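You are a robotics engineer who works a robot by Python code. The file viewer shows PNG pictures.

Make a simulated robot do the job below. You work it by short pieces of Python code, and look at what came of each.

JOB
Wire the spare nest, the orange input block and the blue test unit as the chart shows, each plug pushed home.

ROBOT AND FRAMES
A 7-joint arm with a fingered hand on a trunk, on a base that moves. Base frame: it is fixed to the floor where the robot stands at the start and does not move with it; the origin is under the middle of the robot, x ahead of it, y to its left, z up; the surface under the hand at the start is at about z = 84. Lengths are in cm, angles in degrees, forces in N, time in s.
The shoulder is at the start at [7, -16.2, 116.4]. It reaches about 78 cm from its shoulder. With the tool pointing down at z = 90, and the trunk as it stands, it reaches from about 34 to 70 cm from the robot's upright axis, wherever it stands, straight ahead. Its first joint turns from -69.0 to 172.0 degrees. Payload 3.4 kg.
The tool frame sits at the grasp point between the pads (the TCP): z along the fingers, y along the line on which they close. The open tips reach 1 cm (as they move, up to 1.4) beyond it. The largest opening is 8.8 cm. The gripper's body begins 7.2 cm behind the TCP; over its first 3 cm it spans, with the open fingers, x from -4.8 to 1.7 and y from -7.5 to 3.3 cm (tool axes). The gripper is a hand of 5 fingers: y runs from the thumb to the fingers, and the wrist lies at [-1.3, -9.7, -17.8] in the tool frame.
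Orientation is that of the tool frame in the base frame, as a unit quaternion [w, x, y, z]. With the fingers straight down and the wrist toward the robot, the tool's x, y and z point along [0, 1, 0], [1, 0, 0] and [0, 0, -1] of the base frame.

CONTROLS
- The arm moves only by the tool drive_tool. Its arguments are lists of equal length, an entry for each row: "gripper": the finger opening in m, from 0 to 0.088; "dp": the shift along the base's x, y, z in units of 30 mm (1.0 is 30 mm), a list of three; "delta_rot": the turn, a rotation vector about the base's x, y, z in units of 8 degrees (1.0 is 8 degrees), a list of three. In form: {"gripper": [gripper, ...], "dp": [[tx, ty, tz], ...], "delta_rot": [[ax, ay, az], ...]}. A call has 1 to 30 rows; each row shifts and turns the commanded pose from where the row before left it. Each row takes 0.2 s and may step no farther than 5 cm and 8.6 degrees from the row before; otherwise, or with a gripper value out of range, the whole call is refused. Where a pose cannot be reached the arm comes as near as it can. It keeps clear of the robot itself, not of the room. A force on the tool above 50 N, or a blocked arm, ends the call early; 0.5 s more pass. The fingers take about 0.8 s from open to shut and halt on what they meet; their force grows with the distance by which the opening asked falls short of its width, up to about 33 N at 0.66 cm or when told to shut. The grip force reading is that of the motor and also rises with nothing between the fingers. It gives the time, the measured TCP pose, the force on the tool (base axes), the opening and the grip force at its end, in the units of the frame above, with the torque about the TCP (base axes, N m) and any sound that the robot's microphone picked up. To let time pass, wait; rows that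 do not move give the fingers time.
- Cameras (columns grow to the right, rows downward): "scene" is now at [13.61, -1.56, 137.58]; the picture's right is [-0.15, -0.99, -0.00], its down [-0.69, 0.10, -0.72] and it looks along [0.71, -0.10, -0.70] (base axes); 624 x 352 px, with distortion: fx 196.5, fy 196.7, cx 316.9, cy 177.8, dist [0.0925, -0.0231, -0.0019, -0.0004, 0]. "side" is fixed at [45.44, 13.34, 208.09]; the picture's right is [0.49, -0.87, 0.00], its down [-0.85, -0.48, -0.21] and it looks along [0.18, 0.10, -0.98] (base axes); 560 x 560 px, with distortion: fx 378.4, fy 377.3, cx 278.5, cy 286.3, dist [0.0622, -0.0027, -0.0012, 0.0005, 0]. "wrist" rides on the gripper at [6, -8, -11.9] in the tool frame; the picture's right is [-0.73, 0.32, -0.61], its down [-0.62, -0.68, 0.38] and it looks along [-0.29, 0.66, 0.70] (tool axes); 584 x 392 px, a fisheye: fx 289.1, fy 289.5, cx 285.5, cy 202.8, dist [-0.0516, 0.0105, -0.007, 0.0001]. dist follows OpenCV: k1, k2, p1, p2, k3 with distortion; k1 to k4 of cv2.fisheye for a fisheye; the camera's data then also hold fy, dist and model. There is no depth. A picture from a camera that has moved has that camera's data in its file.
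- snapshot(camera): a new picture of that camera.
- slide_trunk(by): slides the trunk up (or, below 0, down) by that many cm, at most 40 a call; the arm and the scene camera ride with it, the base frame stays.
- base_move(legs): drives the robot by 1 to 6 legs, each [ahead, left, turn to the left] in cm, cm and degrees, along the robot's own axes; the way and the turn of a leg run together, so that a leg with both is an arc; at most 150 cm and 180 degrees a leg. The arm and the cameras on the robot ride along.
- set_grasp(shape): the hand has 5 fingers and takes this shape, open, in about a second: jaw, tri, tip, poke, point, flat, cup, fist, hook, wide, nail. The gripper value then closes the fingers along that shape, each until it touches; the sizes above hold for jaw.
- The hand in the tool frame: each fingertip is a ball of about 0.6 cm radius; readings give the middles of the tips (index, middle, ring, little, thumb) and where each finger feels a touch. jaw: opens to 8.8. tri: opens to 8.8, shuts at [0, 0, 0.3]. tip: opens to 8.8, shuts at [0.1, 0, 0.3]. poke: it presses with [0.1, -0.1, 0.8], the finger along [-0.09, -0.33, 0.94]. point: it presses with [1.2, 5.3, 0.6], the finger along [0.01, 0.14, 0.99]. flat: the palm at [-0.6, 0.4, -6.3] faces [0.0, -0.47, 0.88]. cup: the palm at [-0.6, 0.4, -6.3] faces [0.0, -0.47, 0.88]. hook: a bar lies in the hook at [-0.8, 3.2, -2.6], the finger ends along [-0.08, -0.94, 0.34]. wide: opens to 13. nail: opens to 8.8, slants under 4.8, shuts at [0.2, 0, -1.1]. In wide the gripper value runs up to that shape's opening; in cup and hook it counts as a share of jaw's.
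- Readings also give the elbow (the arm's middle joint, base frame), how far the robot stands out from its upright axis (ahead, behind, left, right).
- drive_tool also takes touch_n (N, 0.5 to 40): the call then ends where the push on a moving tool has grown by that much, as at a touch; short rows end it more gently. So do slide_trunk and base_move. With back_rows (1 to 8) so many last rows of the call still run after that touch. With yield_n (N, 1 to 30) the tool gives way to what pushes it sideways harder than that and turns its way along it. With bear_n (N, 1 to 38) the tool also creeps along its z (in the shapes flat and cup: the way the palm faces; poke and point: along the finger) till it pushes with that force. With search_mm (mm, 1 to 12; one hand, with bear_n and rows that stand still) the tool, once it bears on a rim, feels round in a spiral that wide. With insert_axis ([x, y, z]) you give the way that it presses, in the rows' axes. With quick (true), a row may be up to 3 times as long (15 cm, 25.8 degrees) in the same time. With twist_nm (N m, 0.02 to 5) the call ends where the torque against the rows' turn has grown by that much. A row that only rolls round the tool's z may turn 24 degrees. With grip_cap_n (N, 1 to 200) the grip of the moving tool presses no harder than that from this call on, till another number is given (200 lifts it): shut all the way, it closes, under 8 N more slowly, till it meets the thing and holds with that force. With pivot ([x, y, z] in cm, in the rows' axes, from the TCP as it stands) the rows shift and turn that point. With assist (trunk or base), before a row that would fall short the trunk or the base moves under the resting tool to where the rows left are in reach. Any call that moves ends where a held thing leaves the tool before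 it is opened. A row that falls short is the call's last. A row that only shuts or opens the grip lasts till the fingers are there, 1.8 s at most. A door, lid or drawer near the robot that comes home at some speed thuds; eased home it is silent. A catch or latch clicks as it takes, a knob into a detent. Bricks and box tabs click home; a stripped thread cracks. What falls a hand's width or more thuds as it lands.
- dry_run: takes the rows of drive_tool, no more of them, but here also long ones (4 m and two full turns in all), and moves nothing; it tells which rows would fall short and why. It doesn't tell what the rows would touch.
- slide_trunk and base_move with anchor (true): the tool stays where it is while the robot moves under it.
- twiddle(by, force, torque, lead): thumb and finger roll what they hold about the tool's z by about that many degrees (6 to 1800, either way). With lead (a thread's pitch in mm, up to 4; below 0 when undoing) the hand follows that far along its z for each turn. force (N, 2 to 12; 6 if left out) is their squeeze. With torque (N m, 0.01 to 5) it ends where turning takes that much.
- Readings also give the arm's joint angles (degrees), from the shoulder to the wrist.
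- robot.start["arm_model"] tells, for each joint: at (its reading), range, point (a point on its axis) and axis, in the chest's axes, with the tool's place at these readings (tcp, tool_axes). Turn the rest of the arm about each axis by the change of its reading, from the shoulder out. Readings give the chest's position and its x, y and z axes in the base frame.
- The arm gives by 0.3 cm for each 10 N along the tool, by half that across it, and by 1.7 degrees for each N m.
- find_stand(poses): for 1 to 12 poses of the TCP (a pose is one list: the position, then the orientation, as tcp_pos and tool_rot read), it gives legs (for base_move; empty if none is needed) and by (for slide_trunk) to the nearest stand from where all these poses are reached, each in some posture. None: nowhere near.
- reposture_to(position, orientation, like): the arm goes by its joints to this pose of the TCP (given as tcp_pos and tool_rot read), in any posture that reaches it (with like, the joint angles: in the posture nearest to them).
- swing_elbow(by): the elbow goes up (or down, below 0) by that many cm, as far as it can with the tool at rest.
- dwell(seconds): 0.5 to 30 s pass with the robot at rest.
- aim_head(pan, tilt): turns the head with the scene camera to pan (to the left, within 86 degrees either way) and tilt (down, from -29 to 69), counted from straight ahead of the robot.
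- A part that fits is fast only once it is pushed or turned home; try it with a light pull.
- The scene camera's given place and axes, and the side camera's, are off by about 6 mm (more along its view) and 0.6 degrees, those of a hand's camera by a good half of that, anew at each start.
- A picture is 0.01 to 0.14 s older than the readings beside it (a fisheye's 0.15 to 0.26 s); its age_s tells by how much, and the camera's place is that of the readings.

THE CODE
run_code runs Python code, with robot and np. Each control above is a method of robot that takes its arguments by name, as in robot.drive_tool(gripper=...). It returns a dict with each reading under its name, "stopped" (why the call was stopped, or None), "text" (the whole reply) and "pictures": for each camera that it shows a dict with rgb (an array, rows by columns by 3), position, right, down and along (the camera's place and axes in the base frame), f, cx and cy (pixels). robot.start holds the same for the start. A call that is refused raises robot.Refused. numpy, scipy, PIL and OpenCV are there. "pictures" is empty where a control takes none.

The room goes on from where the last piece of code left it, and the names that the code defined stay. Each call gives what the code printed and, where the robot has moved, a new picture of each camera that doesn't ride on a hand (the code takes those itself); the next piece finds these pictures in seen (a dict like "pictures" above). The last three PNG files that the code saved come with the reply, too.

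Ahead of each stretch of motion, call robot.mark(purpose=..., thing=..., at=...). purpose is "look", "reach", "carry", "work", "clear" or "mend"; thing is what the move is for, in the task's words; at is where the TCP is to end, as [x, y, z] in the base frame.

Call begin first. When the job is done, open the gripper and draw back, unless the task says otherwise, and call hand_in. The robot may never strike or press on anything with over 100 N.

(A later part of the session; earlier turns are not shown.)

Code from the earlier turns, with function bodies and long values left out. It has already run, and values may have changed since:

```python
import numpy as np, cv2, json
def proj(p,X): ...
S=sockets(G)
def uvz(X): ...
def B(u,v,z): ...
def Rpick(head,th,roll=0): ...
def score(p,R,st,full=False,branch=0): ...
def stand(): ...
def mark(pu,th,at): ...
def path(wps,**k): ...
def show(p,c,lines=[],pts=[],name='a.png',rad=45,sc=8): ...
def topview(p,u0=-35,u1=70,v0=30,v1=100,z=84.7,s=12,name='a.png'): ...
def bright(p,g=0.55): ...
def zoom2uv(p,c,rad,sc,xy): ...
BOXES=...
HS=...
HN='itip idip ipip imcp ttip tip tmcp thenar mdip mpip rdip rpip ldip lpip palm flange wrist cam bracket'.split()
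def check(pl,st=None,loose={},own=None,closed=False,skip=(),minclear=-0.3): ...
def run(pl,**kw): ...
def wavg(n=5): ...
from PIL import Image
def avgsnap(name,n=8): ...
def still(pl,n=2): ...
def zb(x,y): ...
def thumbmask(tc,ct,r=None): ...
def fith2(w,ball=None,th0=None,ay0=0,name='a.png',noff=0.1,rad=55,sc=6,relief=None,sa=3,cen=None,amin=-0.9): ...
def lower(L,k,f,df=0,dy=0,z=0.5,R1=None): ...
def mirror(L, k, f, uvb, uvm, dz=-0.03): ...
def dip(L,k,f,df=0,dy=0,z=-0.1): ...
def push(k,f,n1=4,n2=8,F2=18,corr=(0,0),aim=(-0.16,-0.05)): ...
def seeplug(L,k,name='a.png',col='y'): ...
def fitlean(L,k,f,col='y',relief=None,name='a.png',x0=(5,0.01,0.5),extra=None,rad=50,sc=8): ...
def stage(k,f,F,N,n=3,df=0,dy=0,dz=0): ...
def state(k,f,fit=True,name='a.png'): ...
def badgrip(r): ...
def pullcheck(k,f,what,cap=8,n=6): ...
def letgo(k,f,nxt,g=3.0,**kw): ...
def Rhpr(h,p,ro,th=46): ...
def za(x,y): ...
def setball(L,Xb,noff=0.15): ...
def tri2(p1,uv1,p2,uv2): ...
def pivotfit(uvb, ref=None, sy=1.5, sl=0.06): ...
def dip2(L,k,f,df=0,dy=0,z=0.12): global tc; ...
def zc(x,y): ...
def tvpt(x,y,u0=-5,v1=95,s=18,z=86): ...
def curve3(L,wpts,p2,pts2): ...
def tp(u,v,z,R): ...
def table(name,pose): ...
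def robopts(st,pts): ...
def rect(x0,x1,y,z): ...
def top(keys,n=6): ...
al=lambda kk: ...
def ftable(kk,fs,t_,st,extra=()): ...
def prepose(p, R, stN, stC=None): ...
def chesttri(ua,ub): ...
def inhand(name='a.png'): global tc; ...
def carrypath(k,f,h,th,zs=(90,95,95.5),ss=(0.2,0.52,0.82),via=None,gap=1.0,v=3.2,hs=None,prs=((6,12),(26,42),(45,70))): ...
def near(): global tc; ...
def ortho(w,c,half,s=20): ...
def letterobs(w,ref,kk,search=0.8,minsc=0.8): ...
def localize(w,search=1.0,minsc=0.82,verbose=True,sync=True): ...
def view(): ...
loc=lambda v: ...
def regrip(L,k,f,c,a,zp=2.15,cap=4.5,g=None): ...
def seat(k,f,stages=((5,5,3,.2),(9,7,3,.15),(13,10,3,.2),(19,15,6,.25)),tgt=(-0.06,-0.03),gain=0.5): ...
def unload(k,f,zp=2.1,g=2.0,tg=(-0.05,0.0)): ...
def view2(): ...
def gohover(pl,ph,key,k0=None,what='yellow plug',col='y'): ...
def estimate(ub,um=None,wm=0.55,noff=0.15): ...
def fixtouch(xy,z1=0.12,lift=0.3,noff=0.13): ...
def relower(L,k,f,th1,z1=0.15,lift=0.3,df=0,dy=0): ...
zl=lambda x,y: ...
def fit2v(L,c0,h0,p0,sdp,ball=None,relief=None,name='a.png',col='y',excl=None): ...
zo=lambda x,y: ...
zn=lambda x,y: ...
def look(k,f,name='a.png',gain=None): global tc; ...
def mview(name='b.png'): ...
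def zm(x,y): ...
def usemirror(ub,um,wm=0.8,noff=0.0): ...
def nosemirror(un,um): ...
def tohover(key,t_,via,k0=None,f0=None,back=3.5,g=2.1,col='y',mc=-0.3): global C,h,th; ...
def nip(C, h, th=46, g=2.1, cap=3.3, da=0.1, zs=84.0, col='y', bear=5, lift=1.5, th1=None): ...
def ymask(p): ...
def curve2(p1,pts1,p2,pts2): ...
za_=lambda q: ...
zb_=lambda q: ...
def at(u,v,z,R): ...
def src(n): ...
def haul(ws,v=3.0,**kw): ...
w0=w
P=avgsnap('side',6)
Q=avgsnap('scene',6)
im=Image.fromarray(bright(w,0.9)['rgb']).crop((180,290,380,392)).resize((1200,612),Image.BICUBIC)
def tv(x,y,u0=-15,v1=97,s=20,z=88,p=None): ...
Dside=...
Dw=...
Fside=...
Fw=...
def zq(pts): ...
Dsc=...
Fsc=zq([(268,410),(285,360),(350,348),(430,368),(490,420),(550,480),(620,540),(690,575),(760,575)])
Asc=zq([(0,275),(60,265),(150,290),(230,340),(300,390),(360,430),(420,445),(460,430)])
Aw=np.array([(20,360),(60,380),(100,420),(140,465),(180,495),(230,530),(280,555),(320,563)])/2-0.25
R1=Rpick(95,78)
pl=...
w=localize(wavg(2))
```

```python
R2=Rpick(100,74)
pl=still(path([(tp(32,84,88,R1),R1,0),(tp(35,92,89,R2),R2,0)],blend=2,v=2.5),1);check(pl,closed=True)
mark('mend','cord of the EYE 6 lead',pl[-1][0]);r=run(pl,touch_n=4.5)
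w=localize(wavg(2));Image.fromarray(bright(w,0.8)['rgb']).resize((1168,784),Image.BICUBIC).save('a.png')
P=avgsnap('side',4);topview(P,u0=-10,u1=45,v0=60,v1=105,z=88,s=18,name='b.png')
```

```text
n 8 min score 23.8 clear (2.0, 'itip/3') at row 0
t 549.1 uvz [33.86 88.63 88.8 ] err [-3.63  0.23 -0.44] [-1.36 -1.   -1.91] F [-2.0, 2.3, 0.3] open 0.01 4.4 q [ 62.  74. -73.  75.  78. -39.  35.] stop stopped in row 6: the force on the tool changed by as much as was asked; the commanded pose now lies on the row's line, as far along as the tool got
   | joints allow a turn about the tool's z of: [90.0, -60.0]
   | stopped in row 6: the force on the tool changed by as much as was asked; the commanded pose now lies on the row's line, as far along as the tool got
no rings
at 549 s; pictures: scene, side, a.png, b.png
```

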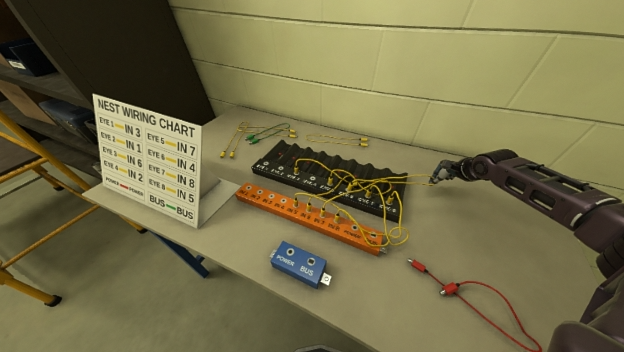

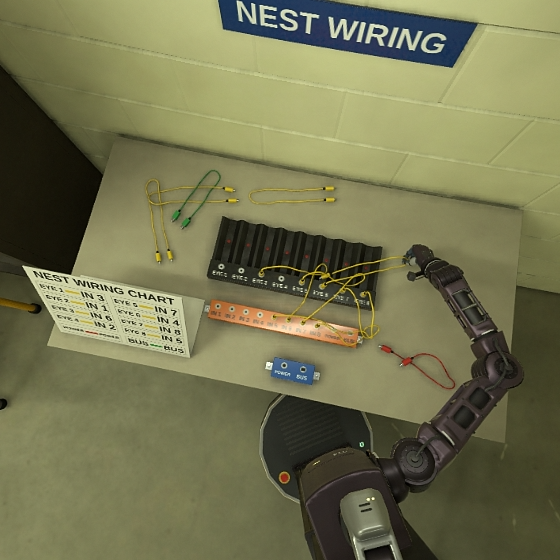

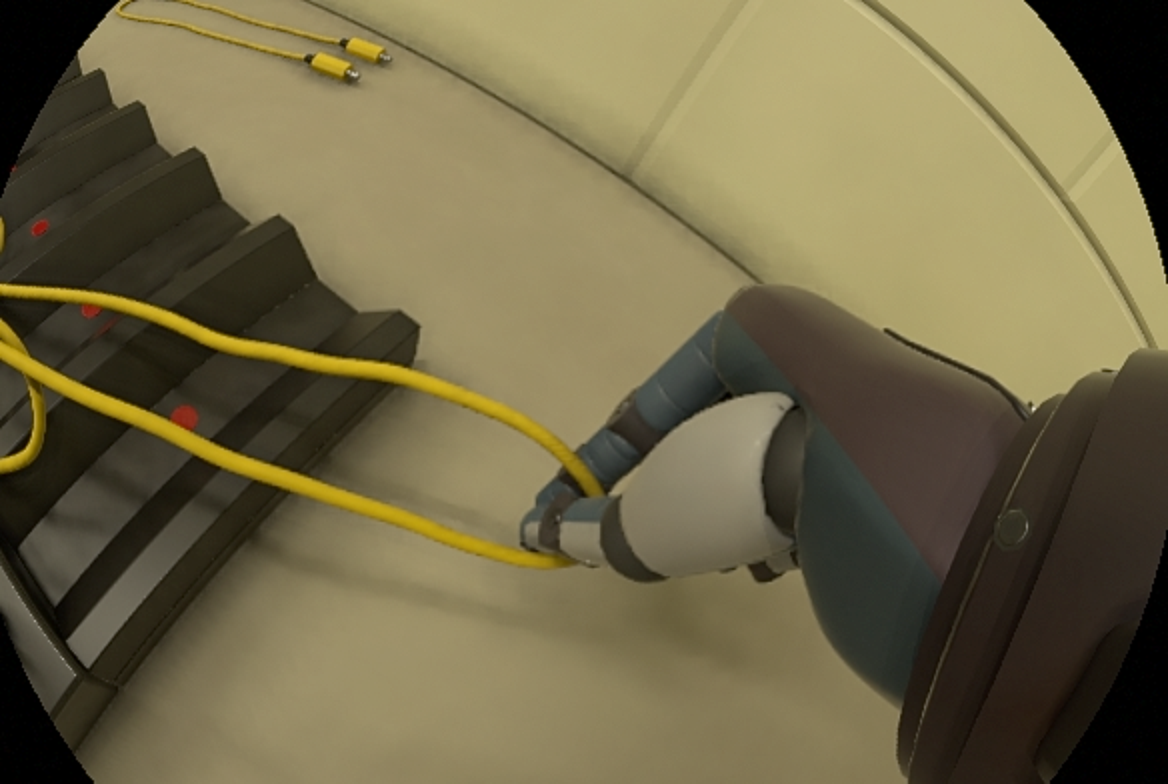

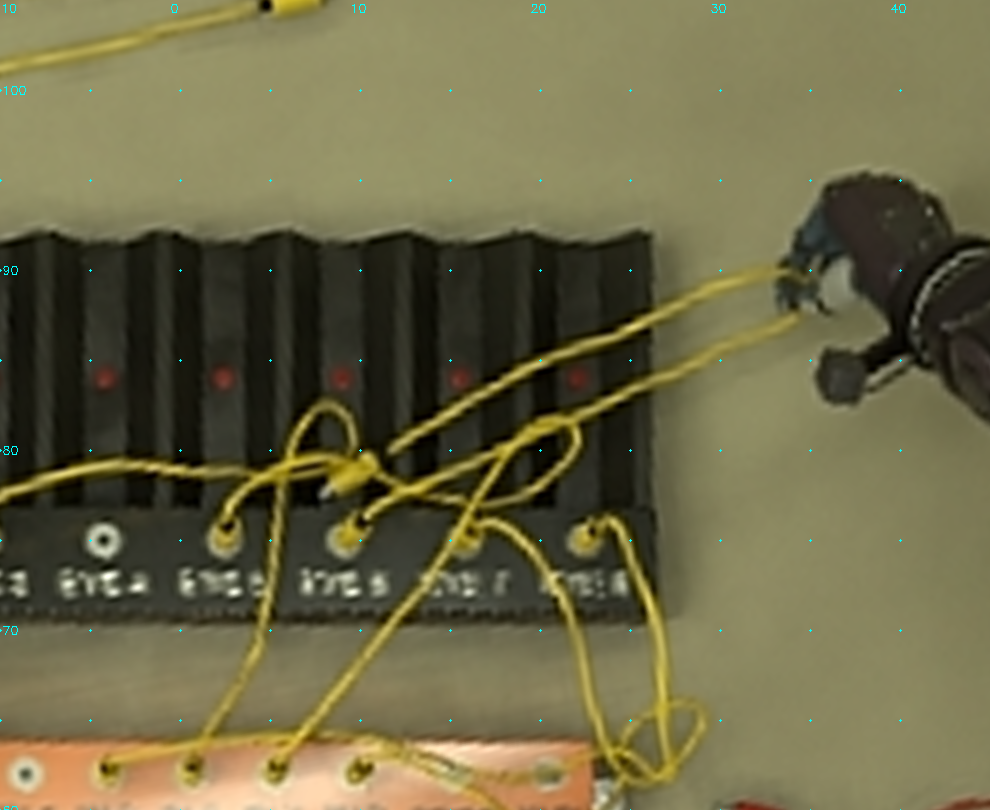

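```python
Q=avgsnap('scene',8);show(Q,B(17,80,88),name='c.png',rad=56,sc=9);
P=avgsnap('side',8);show(P,B(12,80,88),name='b.png',rad=30,sc=16);
```

```text
at 549 s; pictures: c.png, b.png
```

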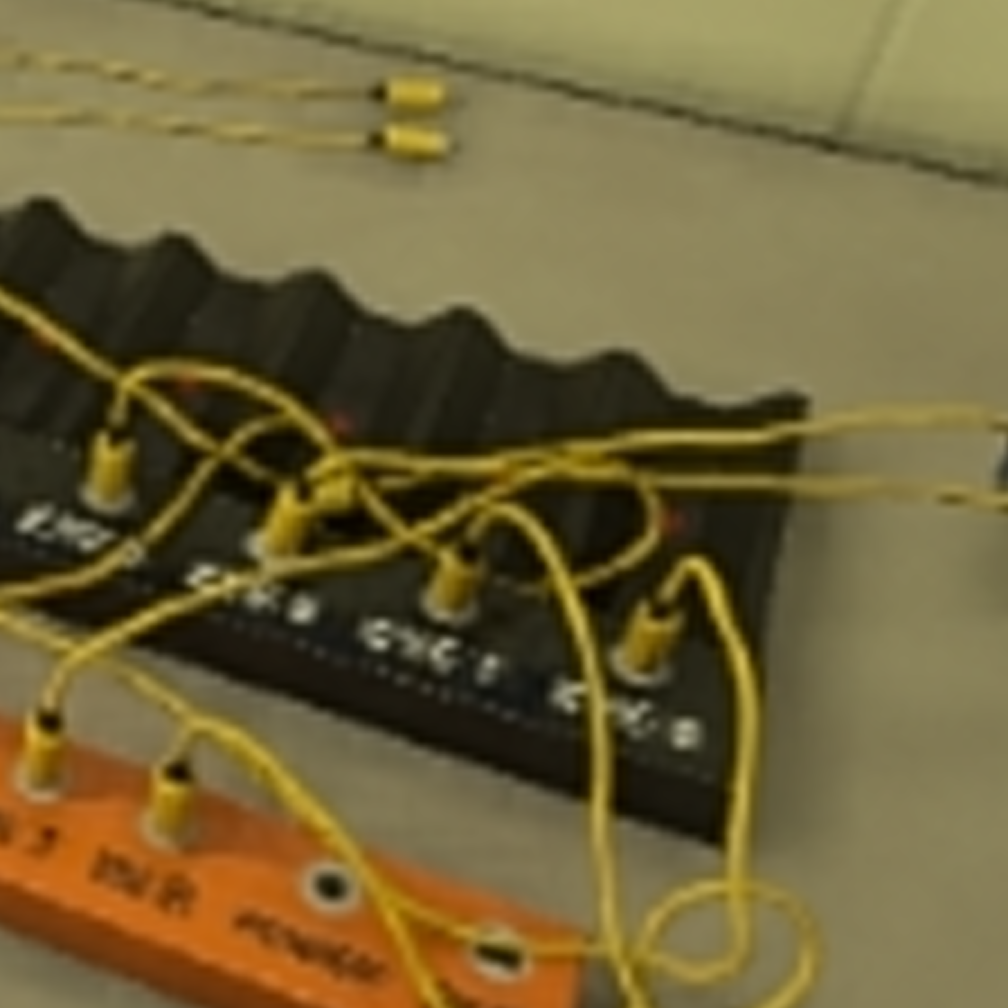

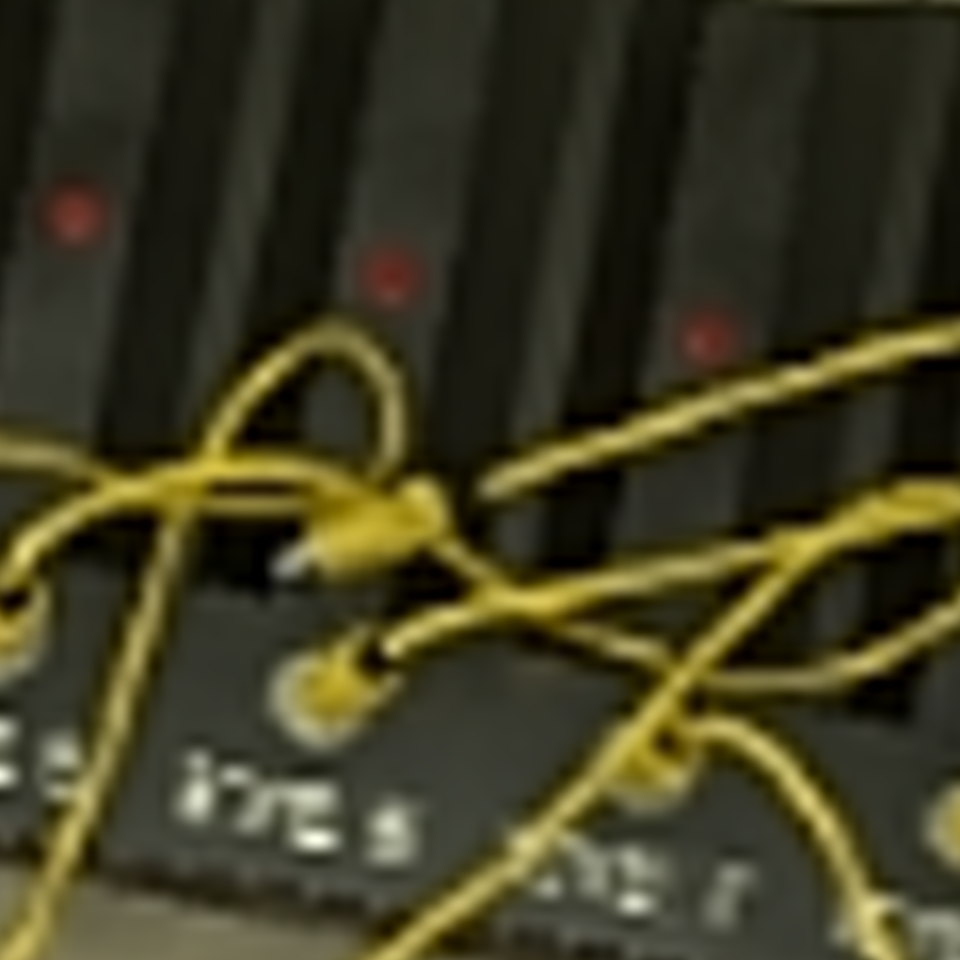

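```python
R3=Rpick(108,72)
pl=still(path([(tp(28,89,89,R2),R2,0),(tp(20.5,86.2,89.0,R3),R3,0)],blend=2,v=2.5),1);check(pl,closed=True)
mark('mend','cord of the EYE 6 lead',pl[-1][0]);r=run(pl)
w=localize(wavg(2));Image.fromarray(bright(w,0.8)['rgb']).resize((1168,784),Image.BICUBIC).save('a.png')
P=avgsnap('side',4);topview(P,u0=-10,u1=45,v0=60,v1=105,z=88,s=18,name='b.png')
```

```text
n 8 min score 24.4 clear (2.0, 'itip/3') at row 3
t 551.2 uvz [20.86 86.21 89.19] err [ 0.03 -0.21 -0.04] [-0.25  0.27  0.07] F [-0.2, 0.0, 0.2] open 0.01 3.6 q [ 64.  63. -72.  79.  72. -43.  39.] stop None
   | joints allow a turn about the tool's z of: [100.0, -60.0]
no rings
at 551 s; pictures: scene, side, a.png, b.png
```

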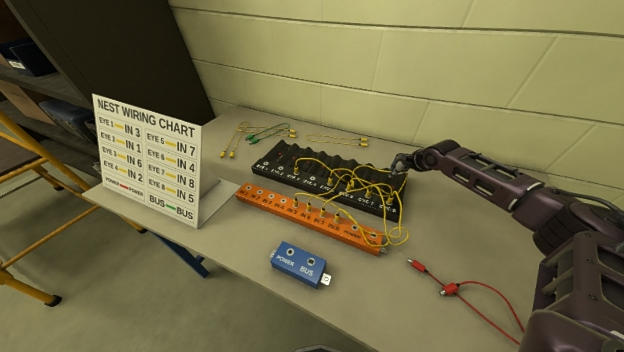

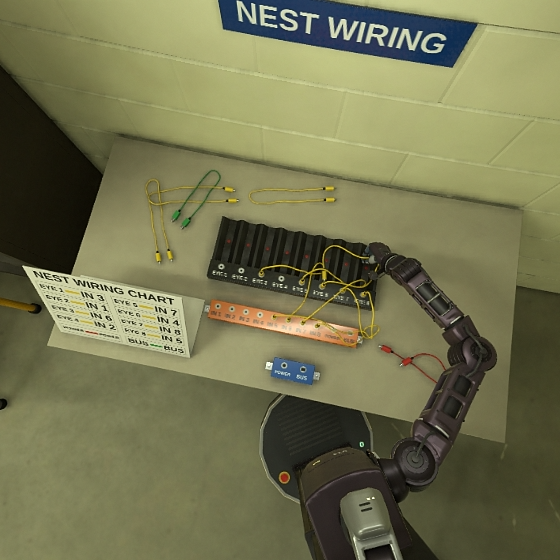

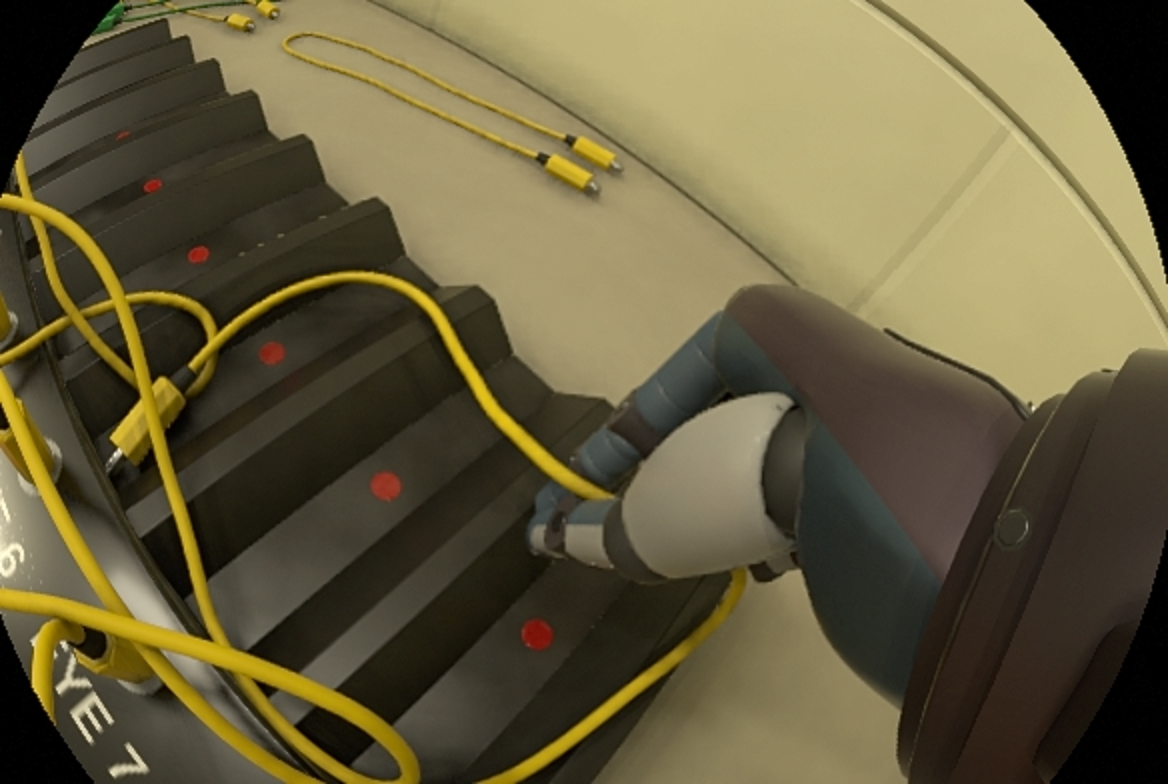

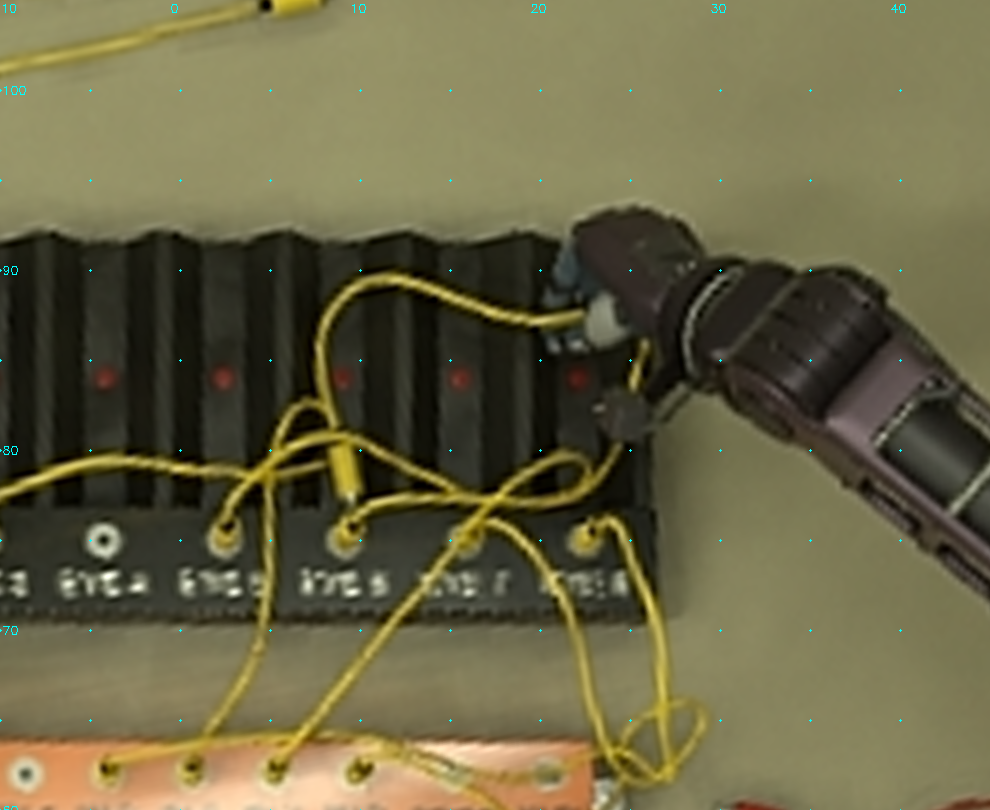

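```python
Q=avgsnap('scene',6);show(Q,B(14,84,88),name='c.png',rad=50,sc=9);
Dside=[tv(x,y,u0=-10,v1=105,s=18) for x,y in [(350,495),(342,460),(330,420),(322,380),(322,335),(340,298),(370,280),(400,279),(440,292),(490,314),(540,322),(580,318)]]
Dw=np.array([(145,422),(195,368),(230,330),(280,297),(330,278),(370,275),(410,290),(440,318),(470,372),(510,430),(560,475)])/2-0.25
print(curve2(w,Dw,P,Dside))
for hh in (120,135,150,165): print(hh,[round(float(score(tp(9,87,88,Rpick(hh,t_)),Rpick(hh,t_),stand()))) for t_ in (70,80,90,100)])
```

```text
[[ 9.3 79.1 85.8  0.1]
 [ 8.6 81.7 85.9  0.1]
 [ 8.2 83.6 86.2  0.1]
 [ 8.  86.  86.2  0. ]
 [ 8.5 88.  86.5  0.1]
 [ 9.5 89.2 86.7  0.1]
 [11.2 89.8 87.   0.1]
 [13.1 89.4 87.5  0.1]
 [15.8 88.1 88.3  0.1]
 [18.2 87.  89.1  0.1]
 [20.1 86.6 89.8  0. ]]
120 [25, 24, 24, 23]
135 [8, 21, 24, 24]
150 [-39, 0, 20, 24]
165 [-42, -39, 1, 22]
at 551 s; pictures: c.png
```

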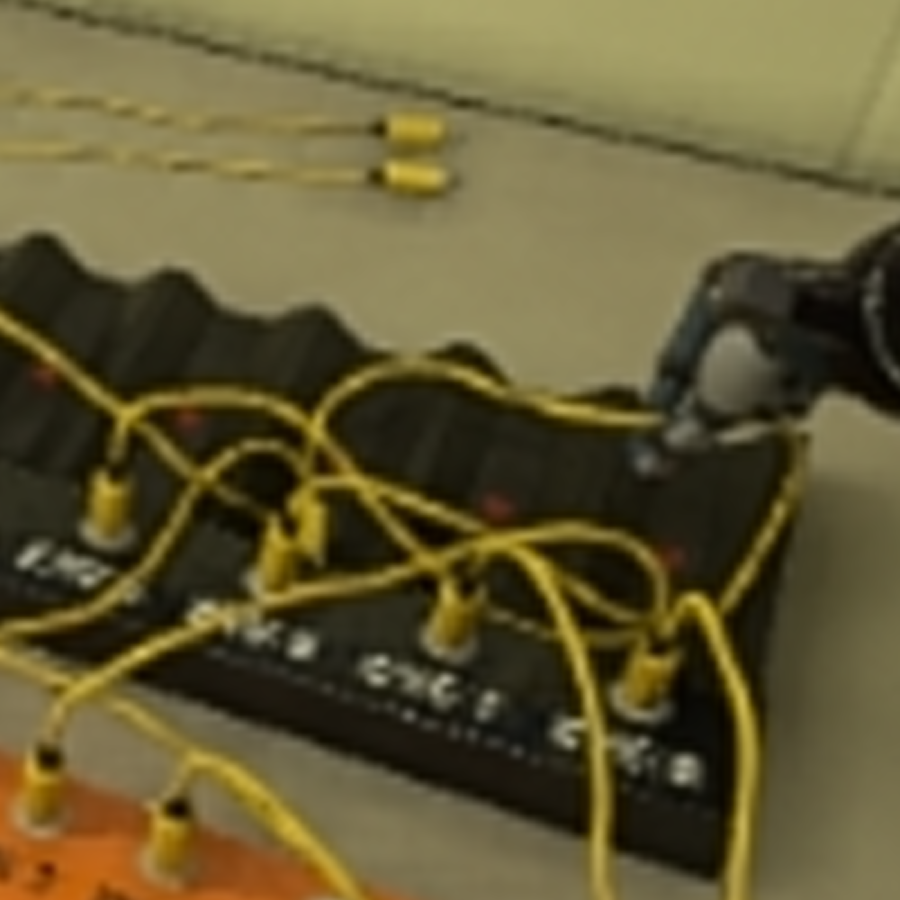

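```python
Ra=Rpick(110,68);Rb_=Rpick(105,62)
pl=still(path([(tp(18,94,95,Ra),Ra,0),(tp(16,96.5,102,Ra),Ra,0),(tp(16.5,94.5,109,Rb_),Rb_,0)],blend=2,v=2.6),1);check(pl,closed=True)
print([round(float(np.linalg.norm(p-S['E6']-[0,0,4])),1) for p,_,_ in pl])
mark('mend','cord of the EYE 6 lead',pl[-1][0]);r=run(pl,touch_n=3.5)
P=avgsnap('side',4);topview(P,u0=-10,u1=45,v0=60,v1=112,z=88,s=16,name='b.png')
Q=avgsnap('scene',6);show(Q,B(14,88,95),name='c.png',rad=70,sc=7);
```

```text
n 12 min score -38.1 clear (2.7, 'itip/3') at row 0
dry: would fall short: row 7 (row 7: the arm is stretched; short by 0.7 cm and 0.0 degrees; another posture of the arm reaches the last pose; with assist the robot looks for a place from which the rows are in reach)
Traceback (most recent call last):
  File "code323", line 2, in <module>
    pl=still(path([(tp(18,94,95,Ra),Ra,0),(tp(16,96.5,102,Ra),Ra,0),(tp(16.5,94.5,109,Rb_),Rb_,0)],blend=2,v=2.6),1);check(pl,closed=True)
                                                                                                                     ~~~~~^^^^^^^^^^^^^^^^
  File "code83", line 10, in check
    assert dry(pl) and cl[i][0]>minclear,'path not clear'
           ^^^^^^^^^^^^^^^^^^^^^^^^^^^^^
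AssertionError: path not clear
at 551 s; pictures: scene, side
```

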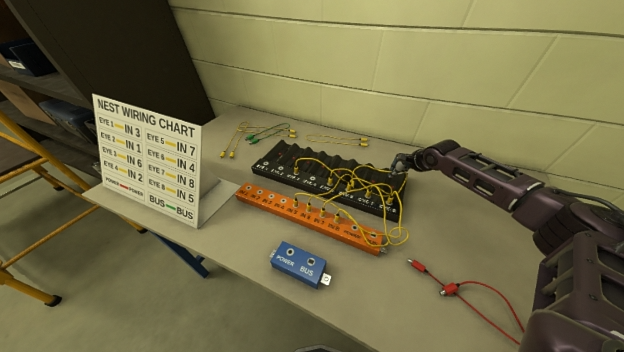

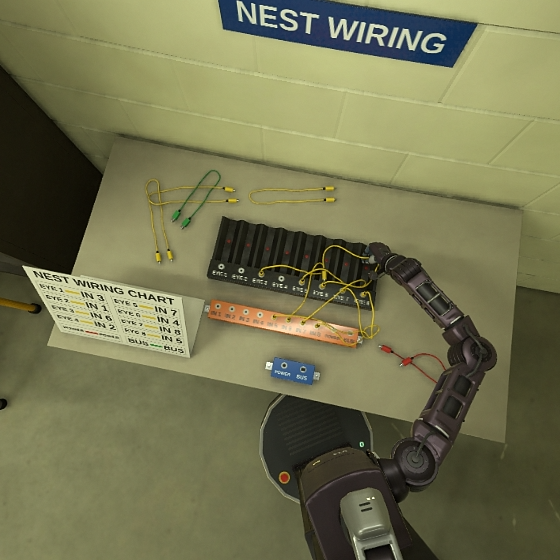

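```python
for pt in [(18,94,95),(16,96.5,102),(16.5,94.5,109),(26,97,97),(31,94,89)]:
    print(pt)
    for hh in (70,85,100): print('  ',hh,[round(float(score(tp(*pt,Rpick(hh,t_,ro)),Rpick(hh,t_,ro),stand()))) for t_ in (45,60,75) for ro in (0,20,-20)])
```

```text
(18, 94, 95)
   70 [25, 25, 24, 24, 14, 24, 23, -38, 22]
   85 [25, 6, 24, 25, -38, 24, 24, -39, 24]
   100 [12, -40, 25, 19, -40, 25, 21, -40, 25]
(16, 96.5, 102)
   70 [25, 13, 25, 24, -38, 24, 11, -41, 22]
   85 [24, -38, 25, 19, -40, 25, 10, -42, 24]
   100 [-37, -42, 21, -5, -43, 25, -3, -43, 25]
(16.5, 94.5, 109)
   70 [24, 23, 25, 23, -2, 23, 18, -40, 18]
   85 [25, -2, 25, 24, -39, 25, 18, -41, 23]
   100 [12, -40, 25, 12, -41, 25, 11, -42, 24]
(26, 97, 97)
   70 [25, 10, 24, 25, -38, 25, 21, -40, 23]
   85 [17, -39, 25, 19, -40, 25, 17, -41, 25]
   100 [-39, -43, 6, -37, -43, 25, 3, -43, 25]
(31, 94, 89)
   70 [24, 18, 24, 25, 9, 24, 24, -37, 24]
   85 [21, -38, 24, 25, -38, 24, 25, -39, 24]
   100 [-38, -42, 3, 5, -41, 24, 19, -40, 24]
at 551 s; pictures: none, as the robot has not moved
```

```python
Ra=Rpick(105,68,-12);Rb_=Rpick(98,62,-15)
pl=still(path([(tp(18,94,95,Ra),Ra,0),(tp(16,96.5,102,Rb_),Rb_,0),(tp(16.5,94.5,109,Rb_),Rb_,0)],blend=2,v=2.6),1);check(pl,closed=True)
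print([round(float(np.linalg.norm(p-S['E6']-[0,0,4])),1) for p,_,_ in pl])
mark('mend','cord of the EYE 6 lead',pl[-1][0]);r=run(pl,touch_n=3.5)
P=avgsnap('side',4);topview(P,u0=-10,u1=45,v0=60,v1=112,z=88,s=16,name='b.png')
Q=avgsnap('scene',6);show(Q,B(14,88,95),name='c.png',rad=70,sc=7);
```

```text
n 12 min score 24.4 clear (2.7, 'ttip/3') at row 0
[16.4, 17.4, 18.7, 20.3, 21.6, 22.8, 24.1, 25.2, 26.0, 26.9, 27.4, 27.4]
t 562.1 uvz [ 16.76  94.55 109.06] err [ 0.09 -0.03 -0.13] [-0.12  0.4   0.03] F [-0.5, 0.0, 0.4] open 0.01 4.2 q [ 84.  55. -67.  67.  70. -48.  43.] stop None
   | joints allow a turn about the tool's z of: [70.0, -50.0]
at 568 s; pictures: scene, side, b.png, c.png
```

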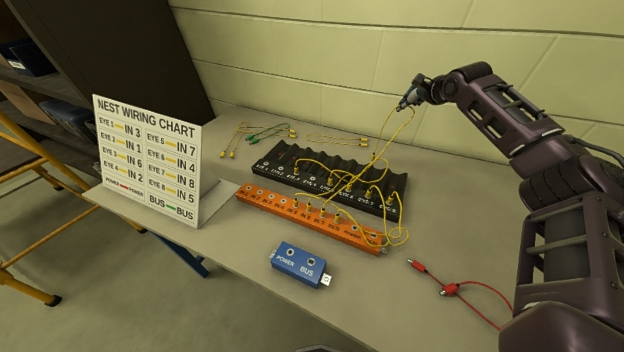

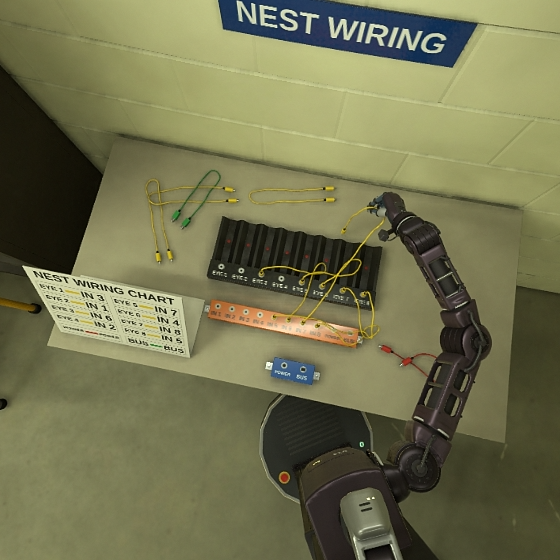

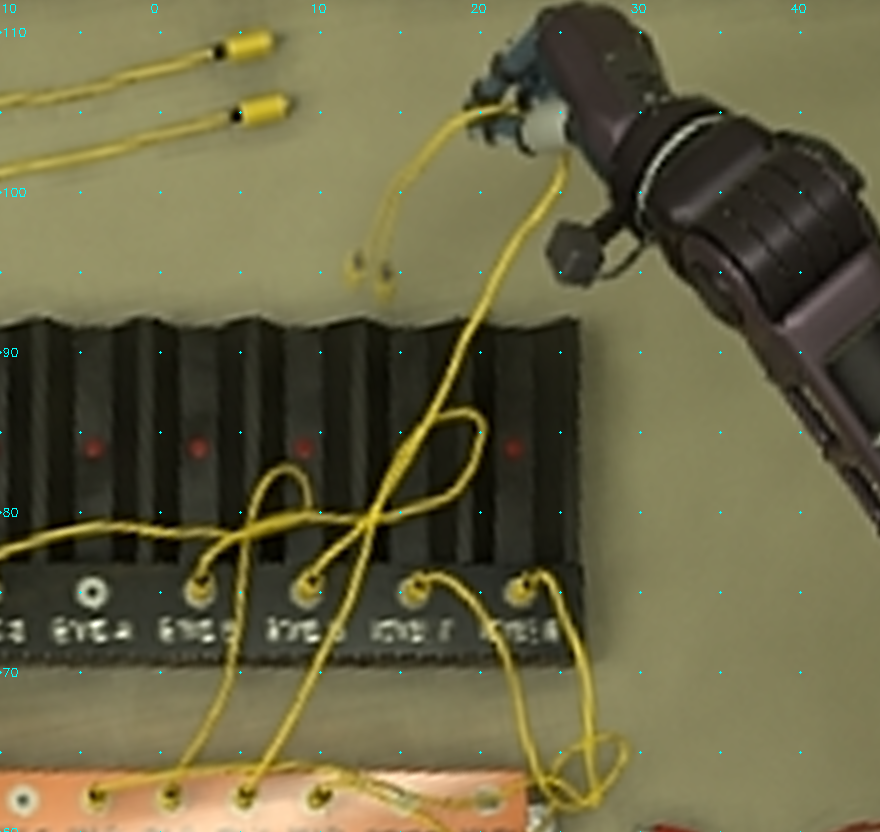

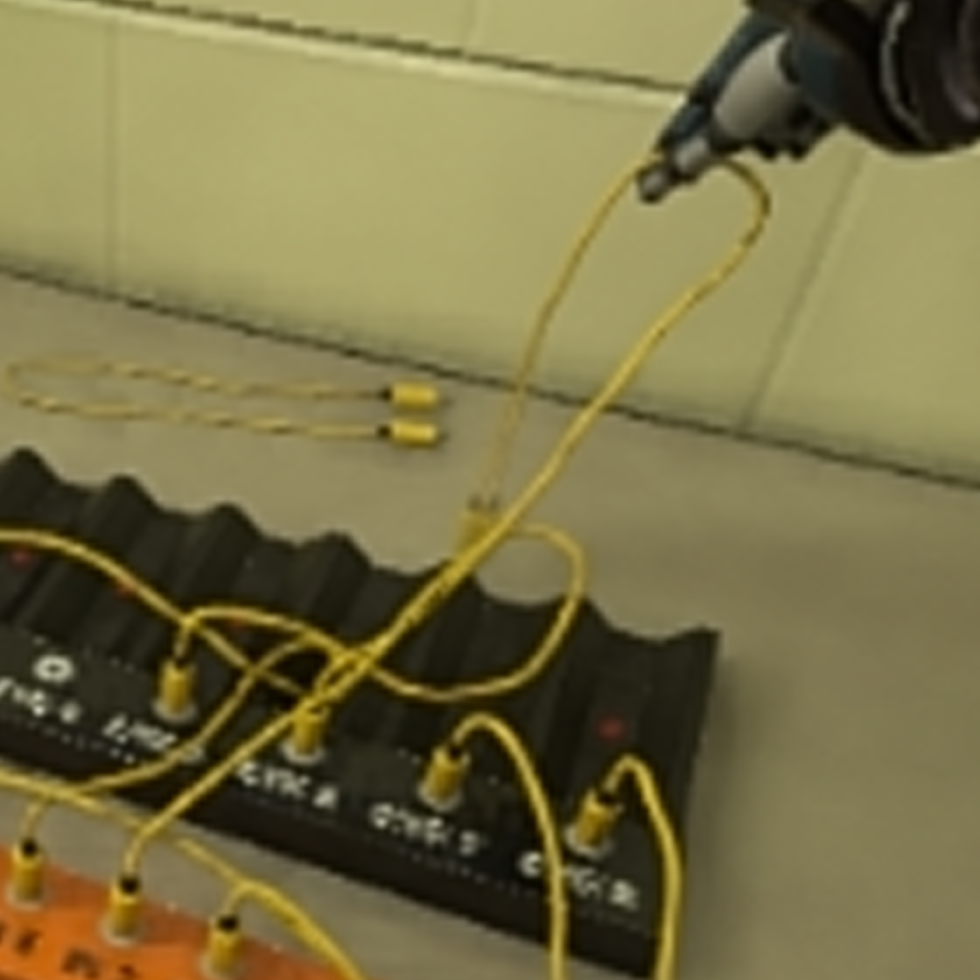

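```python
print(uvz(tri2(P,tv(370,270,u0=-10,v1=112,s=16),Q,zoom2uv(Q,B(14,88,95),70,7,(482,525)))))
Rc_=Rpick(88,62,-18);Rd=Rpick(85,66,-10)
pl=still(path([(tp(15.5,100,104.5,Rc_),Rc_,0),(tp(17,100.5,100.5,Rc_),Rc_,0),(tp(23.5,99.5,94,Rc_),Rc_,0),(tp(29.5,96.5,87.5,Rd),Rd,0)],blend=1.5,v=1.8),1)
print([round(float(np.linalg.norm(p-S['E6']-[0,0,4])),1) for p,_,_ in pl]);check(pl,closed=True)
```

```text
[13.22 95.32 87.54]
[27.6, 27.8, 28.2, 28.6, 28.7, 28.4, 28.1, 27.9, 27.9, 27.9, 28.1, 28.3, 28.4, 28.5, 28.7, 29.0, 29.4, 29.7, 29.7]
n 19 min score 18.3 clear (3.5, 'ttip/3') at row 16
at 573 s; pictures: scene, side
```

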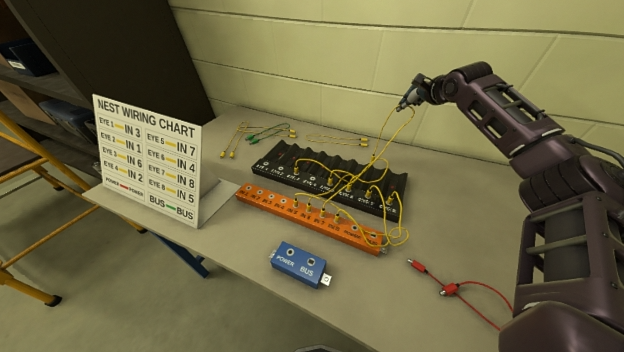

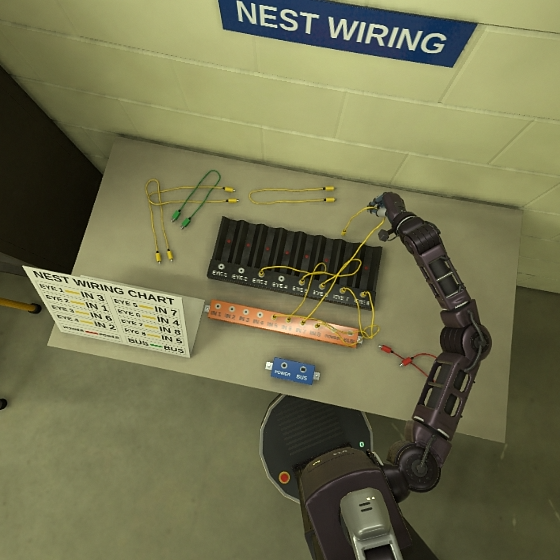

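```python
pl=still(path([(tp(16,98.3,108.3,Rc_),Rc_,0),(tp(18.5,99.7,104,Rc_),Rc_,0),(tp(24.5,99.5,96.5,Rc_),Rc_,0),(tp(29.5,96.5,87.5,Rd),Rd,0)],blend=1.2,v=2.0),1)
print([round(float(np.linalg.norm(p-S['E6']-[0,0,4])),1) for p,_,_ in pl]);check(pl,closed=True)
mark('mend','yellow plug of the EYE 6 lead, laid on the table',pl[-1][0]);r=run(pl)
P=avgsnap('side',4);topview(P,u0=-10,u1=45,v0=60,v1=112,z=85,s=16,name='b.png')
w=localize(wavg(2));Image.fromarray(bright(w,0.8)['rgb']).resize((1168,784),Image.BICUBIC).save('a.png')
```

```text
[28.1, 29.1, 29.5, 29.3, 29.2, 29.0, 28.9, 28.9, 29.0, 29.2, 29.1, 29.0, 29.0, 29.2, 29.5, 29.7, 29.7]
n 17 min score 24.4 clear (3.5, 'ttip/3') at row 15
t 579.6 uvz [29.79 96.36 87.36] err [-0.05 -0.13 -0.35] [-0.14  0.53 -0.26] F [0.5, -0.2, -0.7] open 0.01 3.6 q [ 60.  60. -69.  56.  65. -26.  50.] stop None
   | joints allow a turn about the tool's z of: [70.0, 0.0]
no rings
at 580 s; pictures: scene, side, b.png, a.png
```

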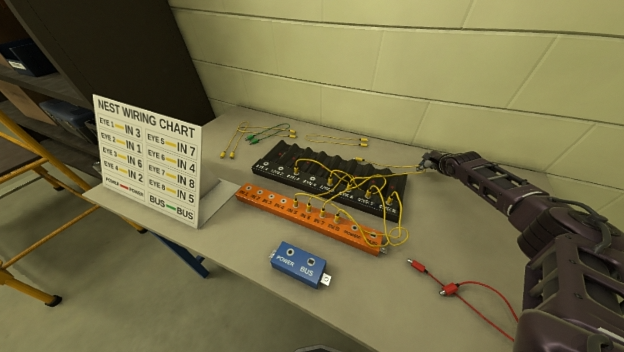

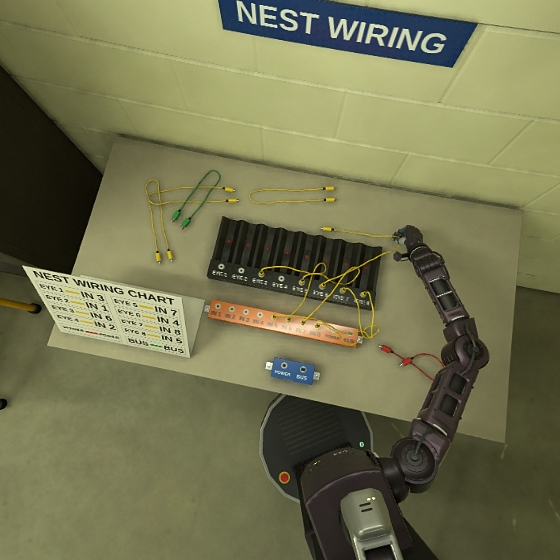

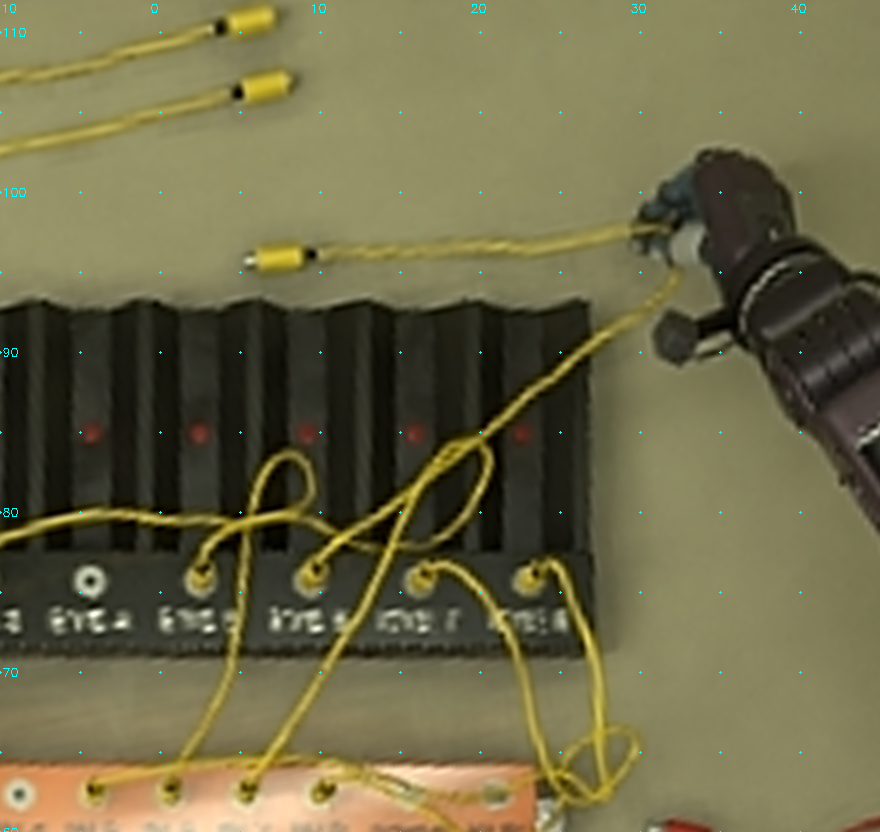

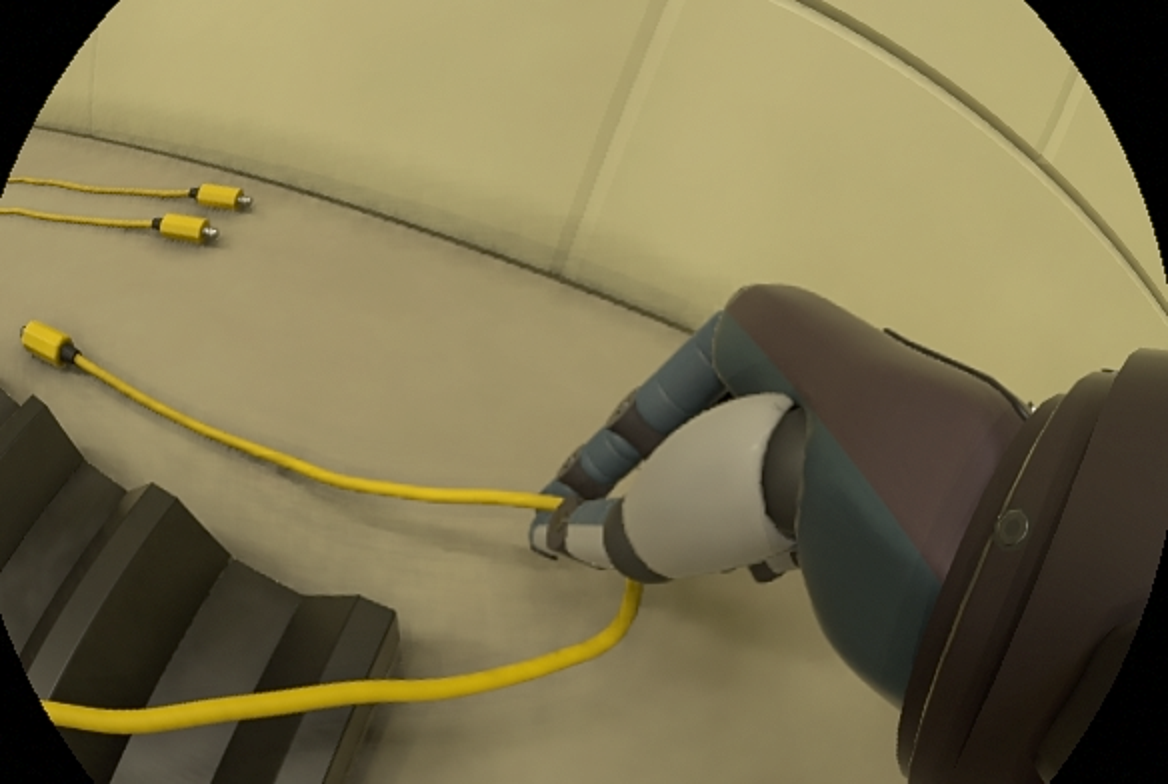

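```python
Re=Rpick(58,64,0);Rf=Rpick(70,60,0)
pl=path([(tp(26,99.8,86.6,Re),Re,0)],v=2.0);pl+=[(pl[-1][0],Re,2.6)]*2
pl+=path([(tp(26,99.8,91,Re),Re,2.6),(tp(19,99,93,Rf),Rf,2.6)],p0=pl[-1][0],R0=Re,g0=2.6,blend=2,v=3);pl=still(pl,1)
print([round(float(score(p,R,stand()))) for p,R,_ in pl]);check(pl)
mark('mend','cord of the EYE 6 lead, let go',pl[-1][0]);r=run(pl)
P=avgsnap('side',4);topview(P,u0=-10,u1=45,v0=60,v1=112,z=85,s=16,name='b.png')
w=localize(wavg(2));Image.fromarray(bright(w,0.8)['rgb']).resize((1168,784),Image.BICUBIC).save('a.png')
```

```text
[23, 21, 16, 8, 1, 1, 1, 4, 8, 11, 12, 12, 12, 12]
n 14 min score 0.7 clear (2.4, 'ttip/3') at row 1
t 583.9 uvz [19.02 98.98 92.71] err [-0.    0.18 -0.48] [ 0.28  0.36 -0.07] F [-0.4, -0.6, -0.1] open 2.27 0.0 q [ 73.  42. -68.  43.  55. -44.  71.] stop None
   | joints allow a turn about the tool's z of: [20.0, -20.0]
no rings
at 584 s; pictures: scene, side, b.png, a.png
```

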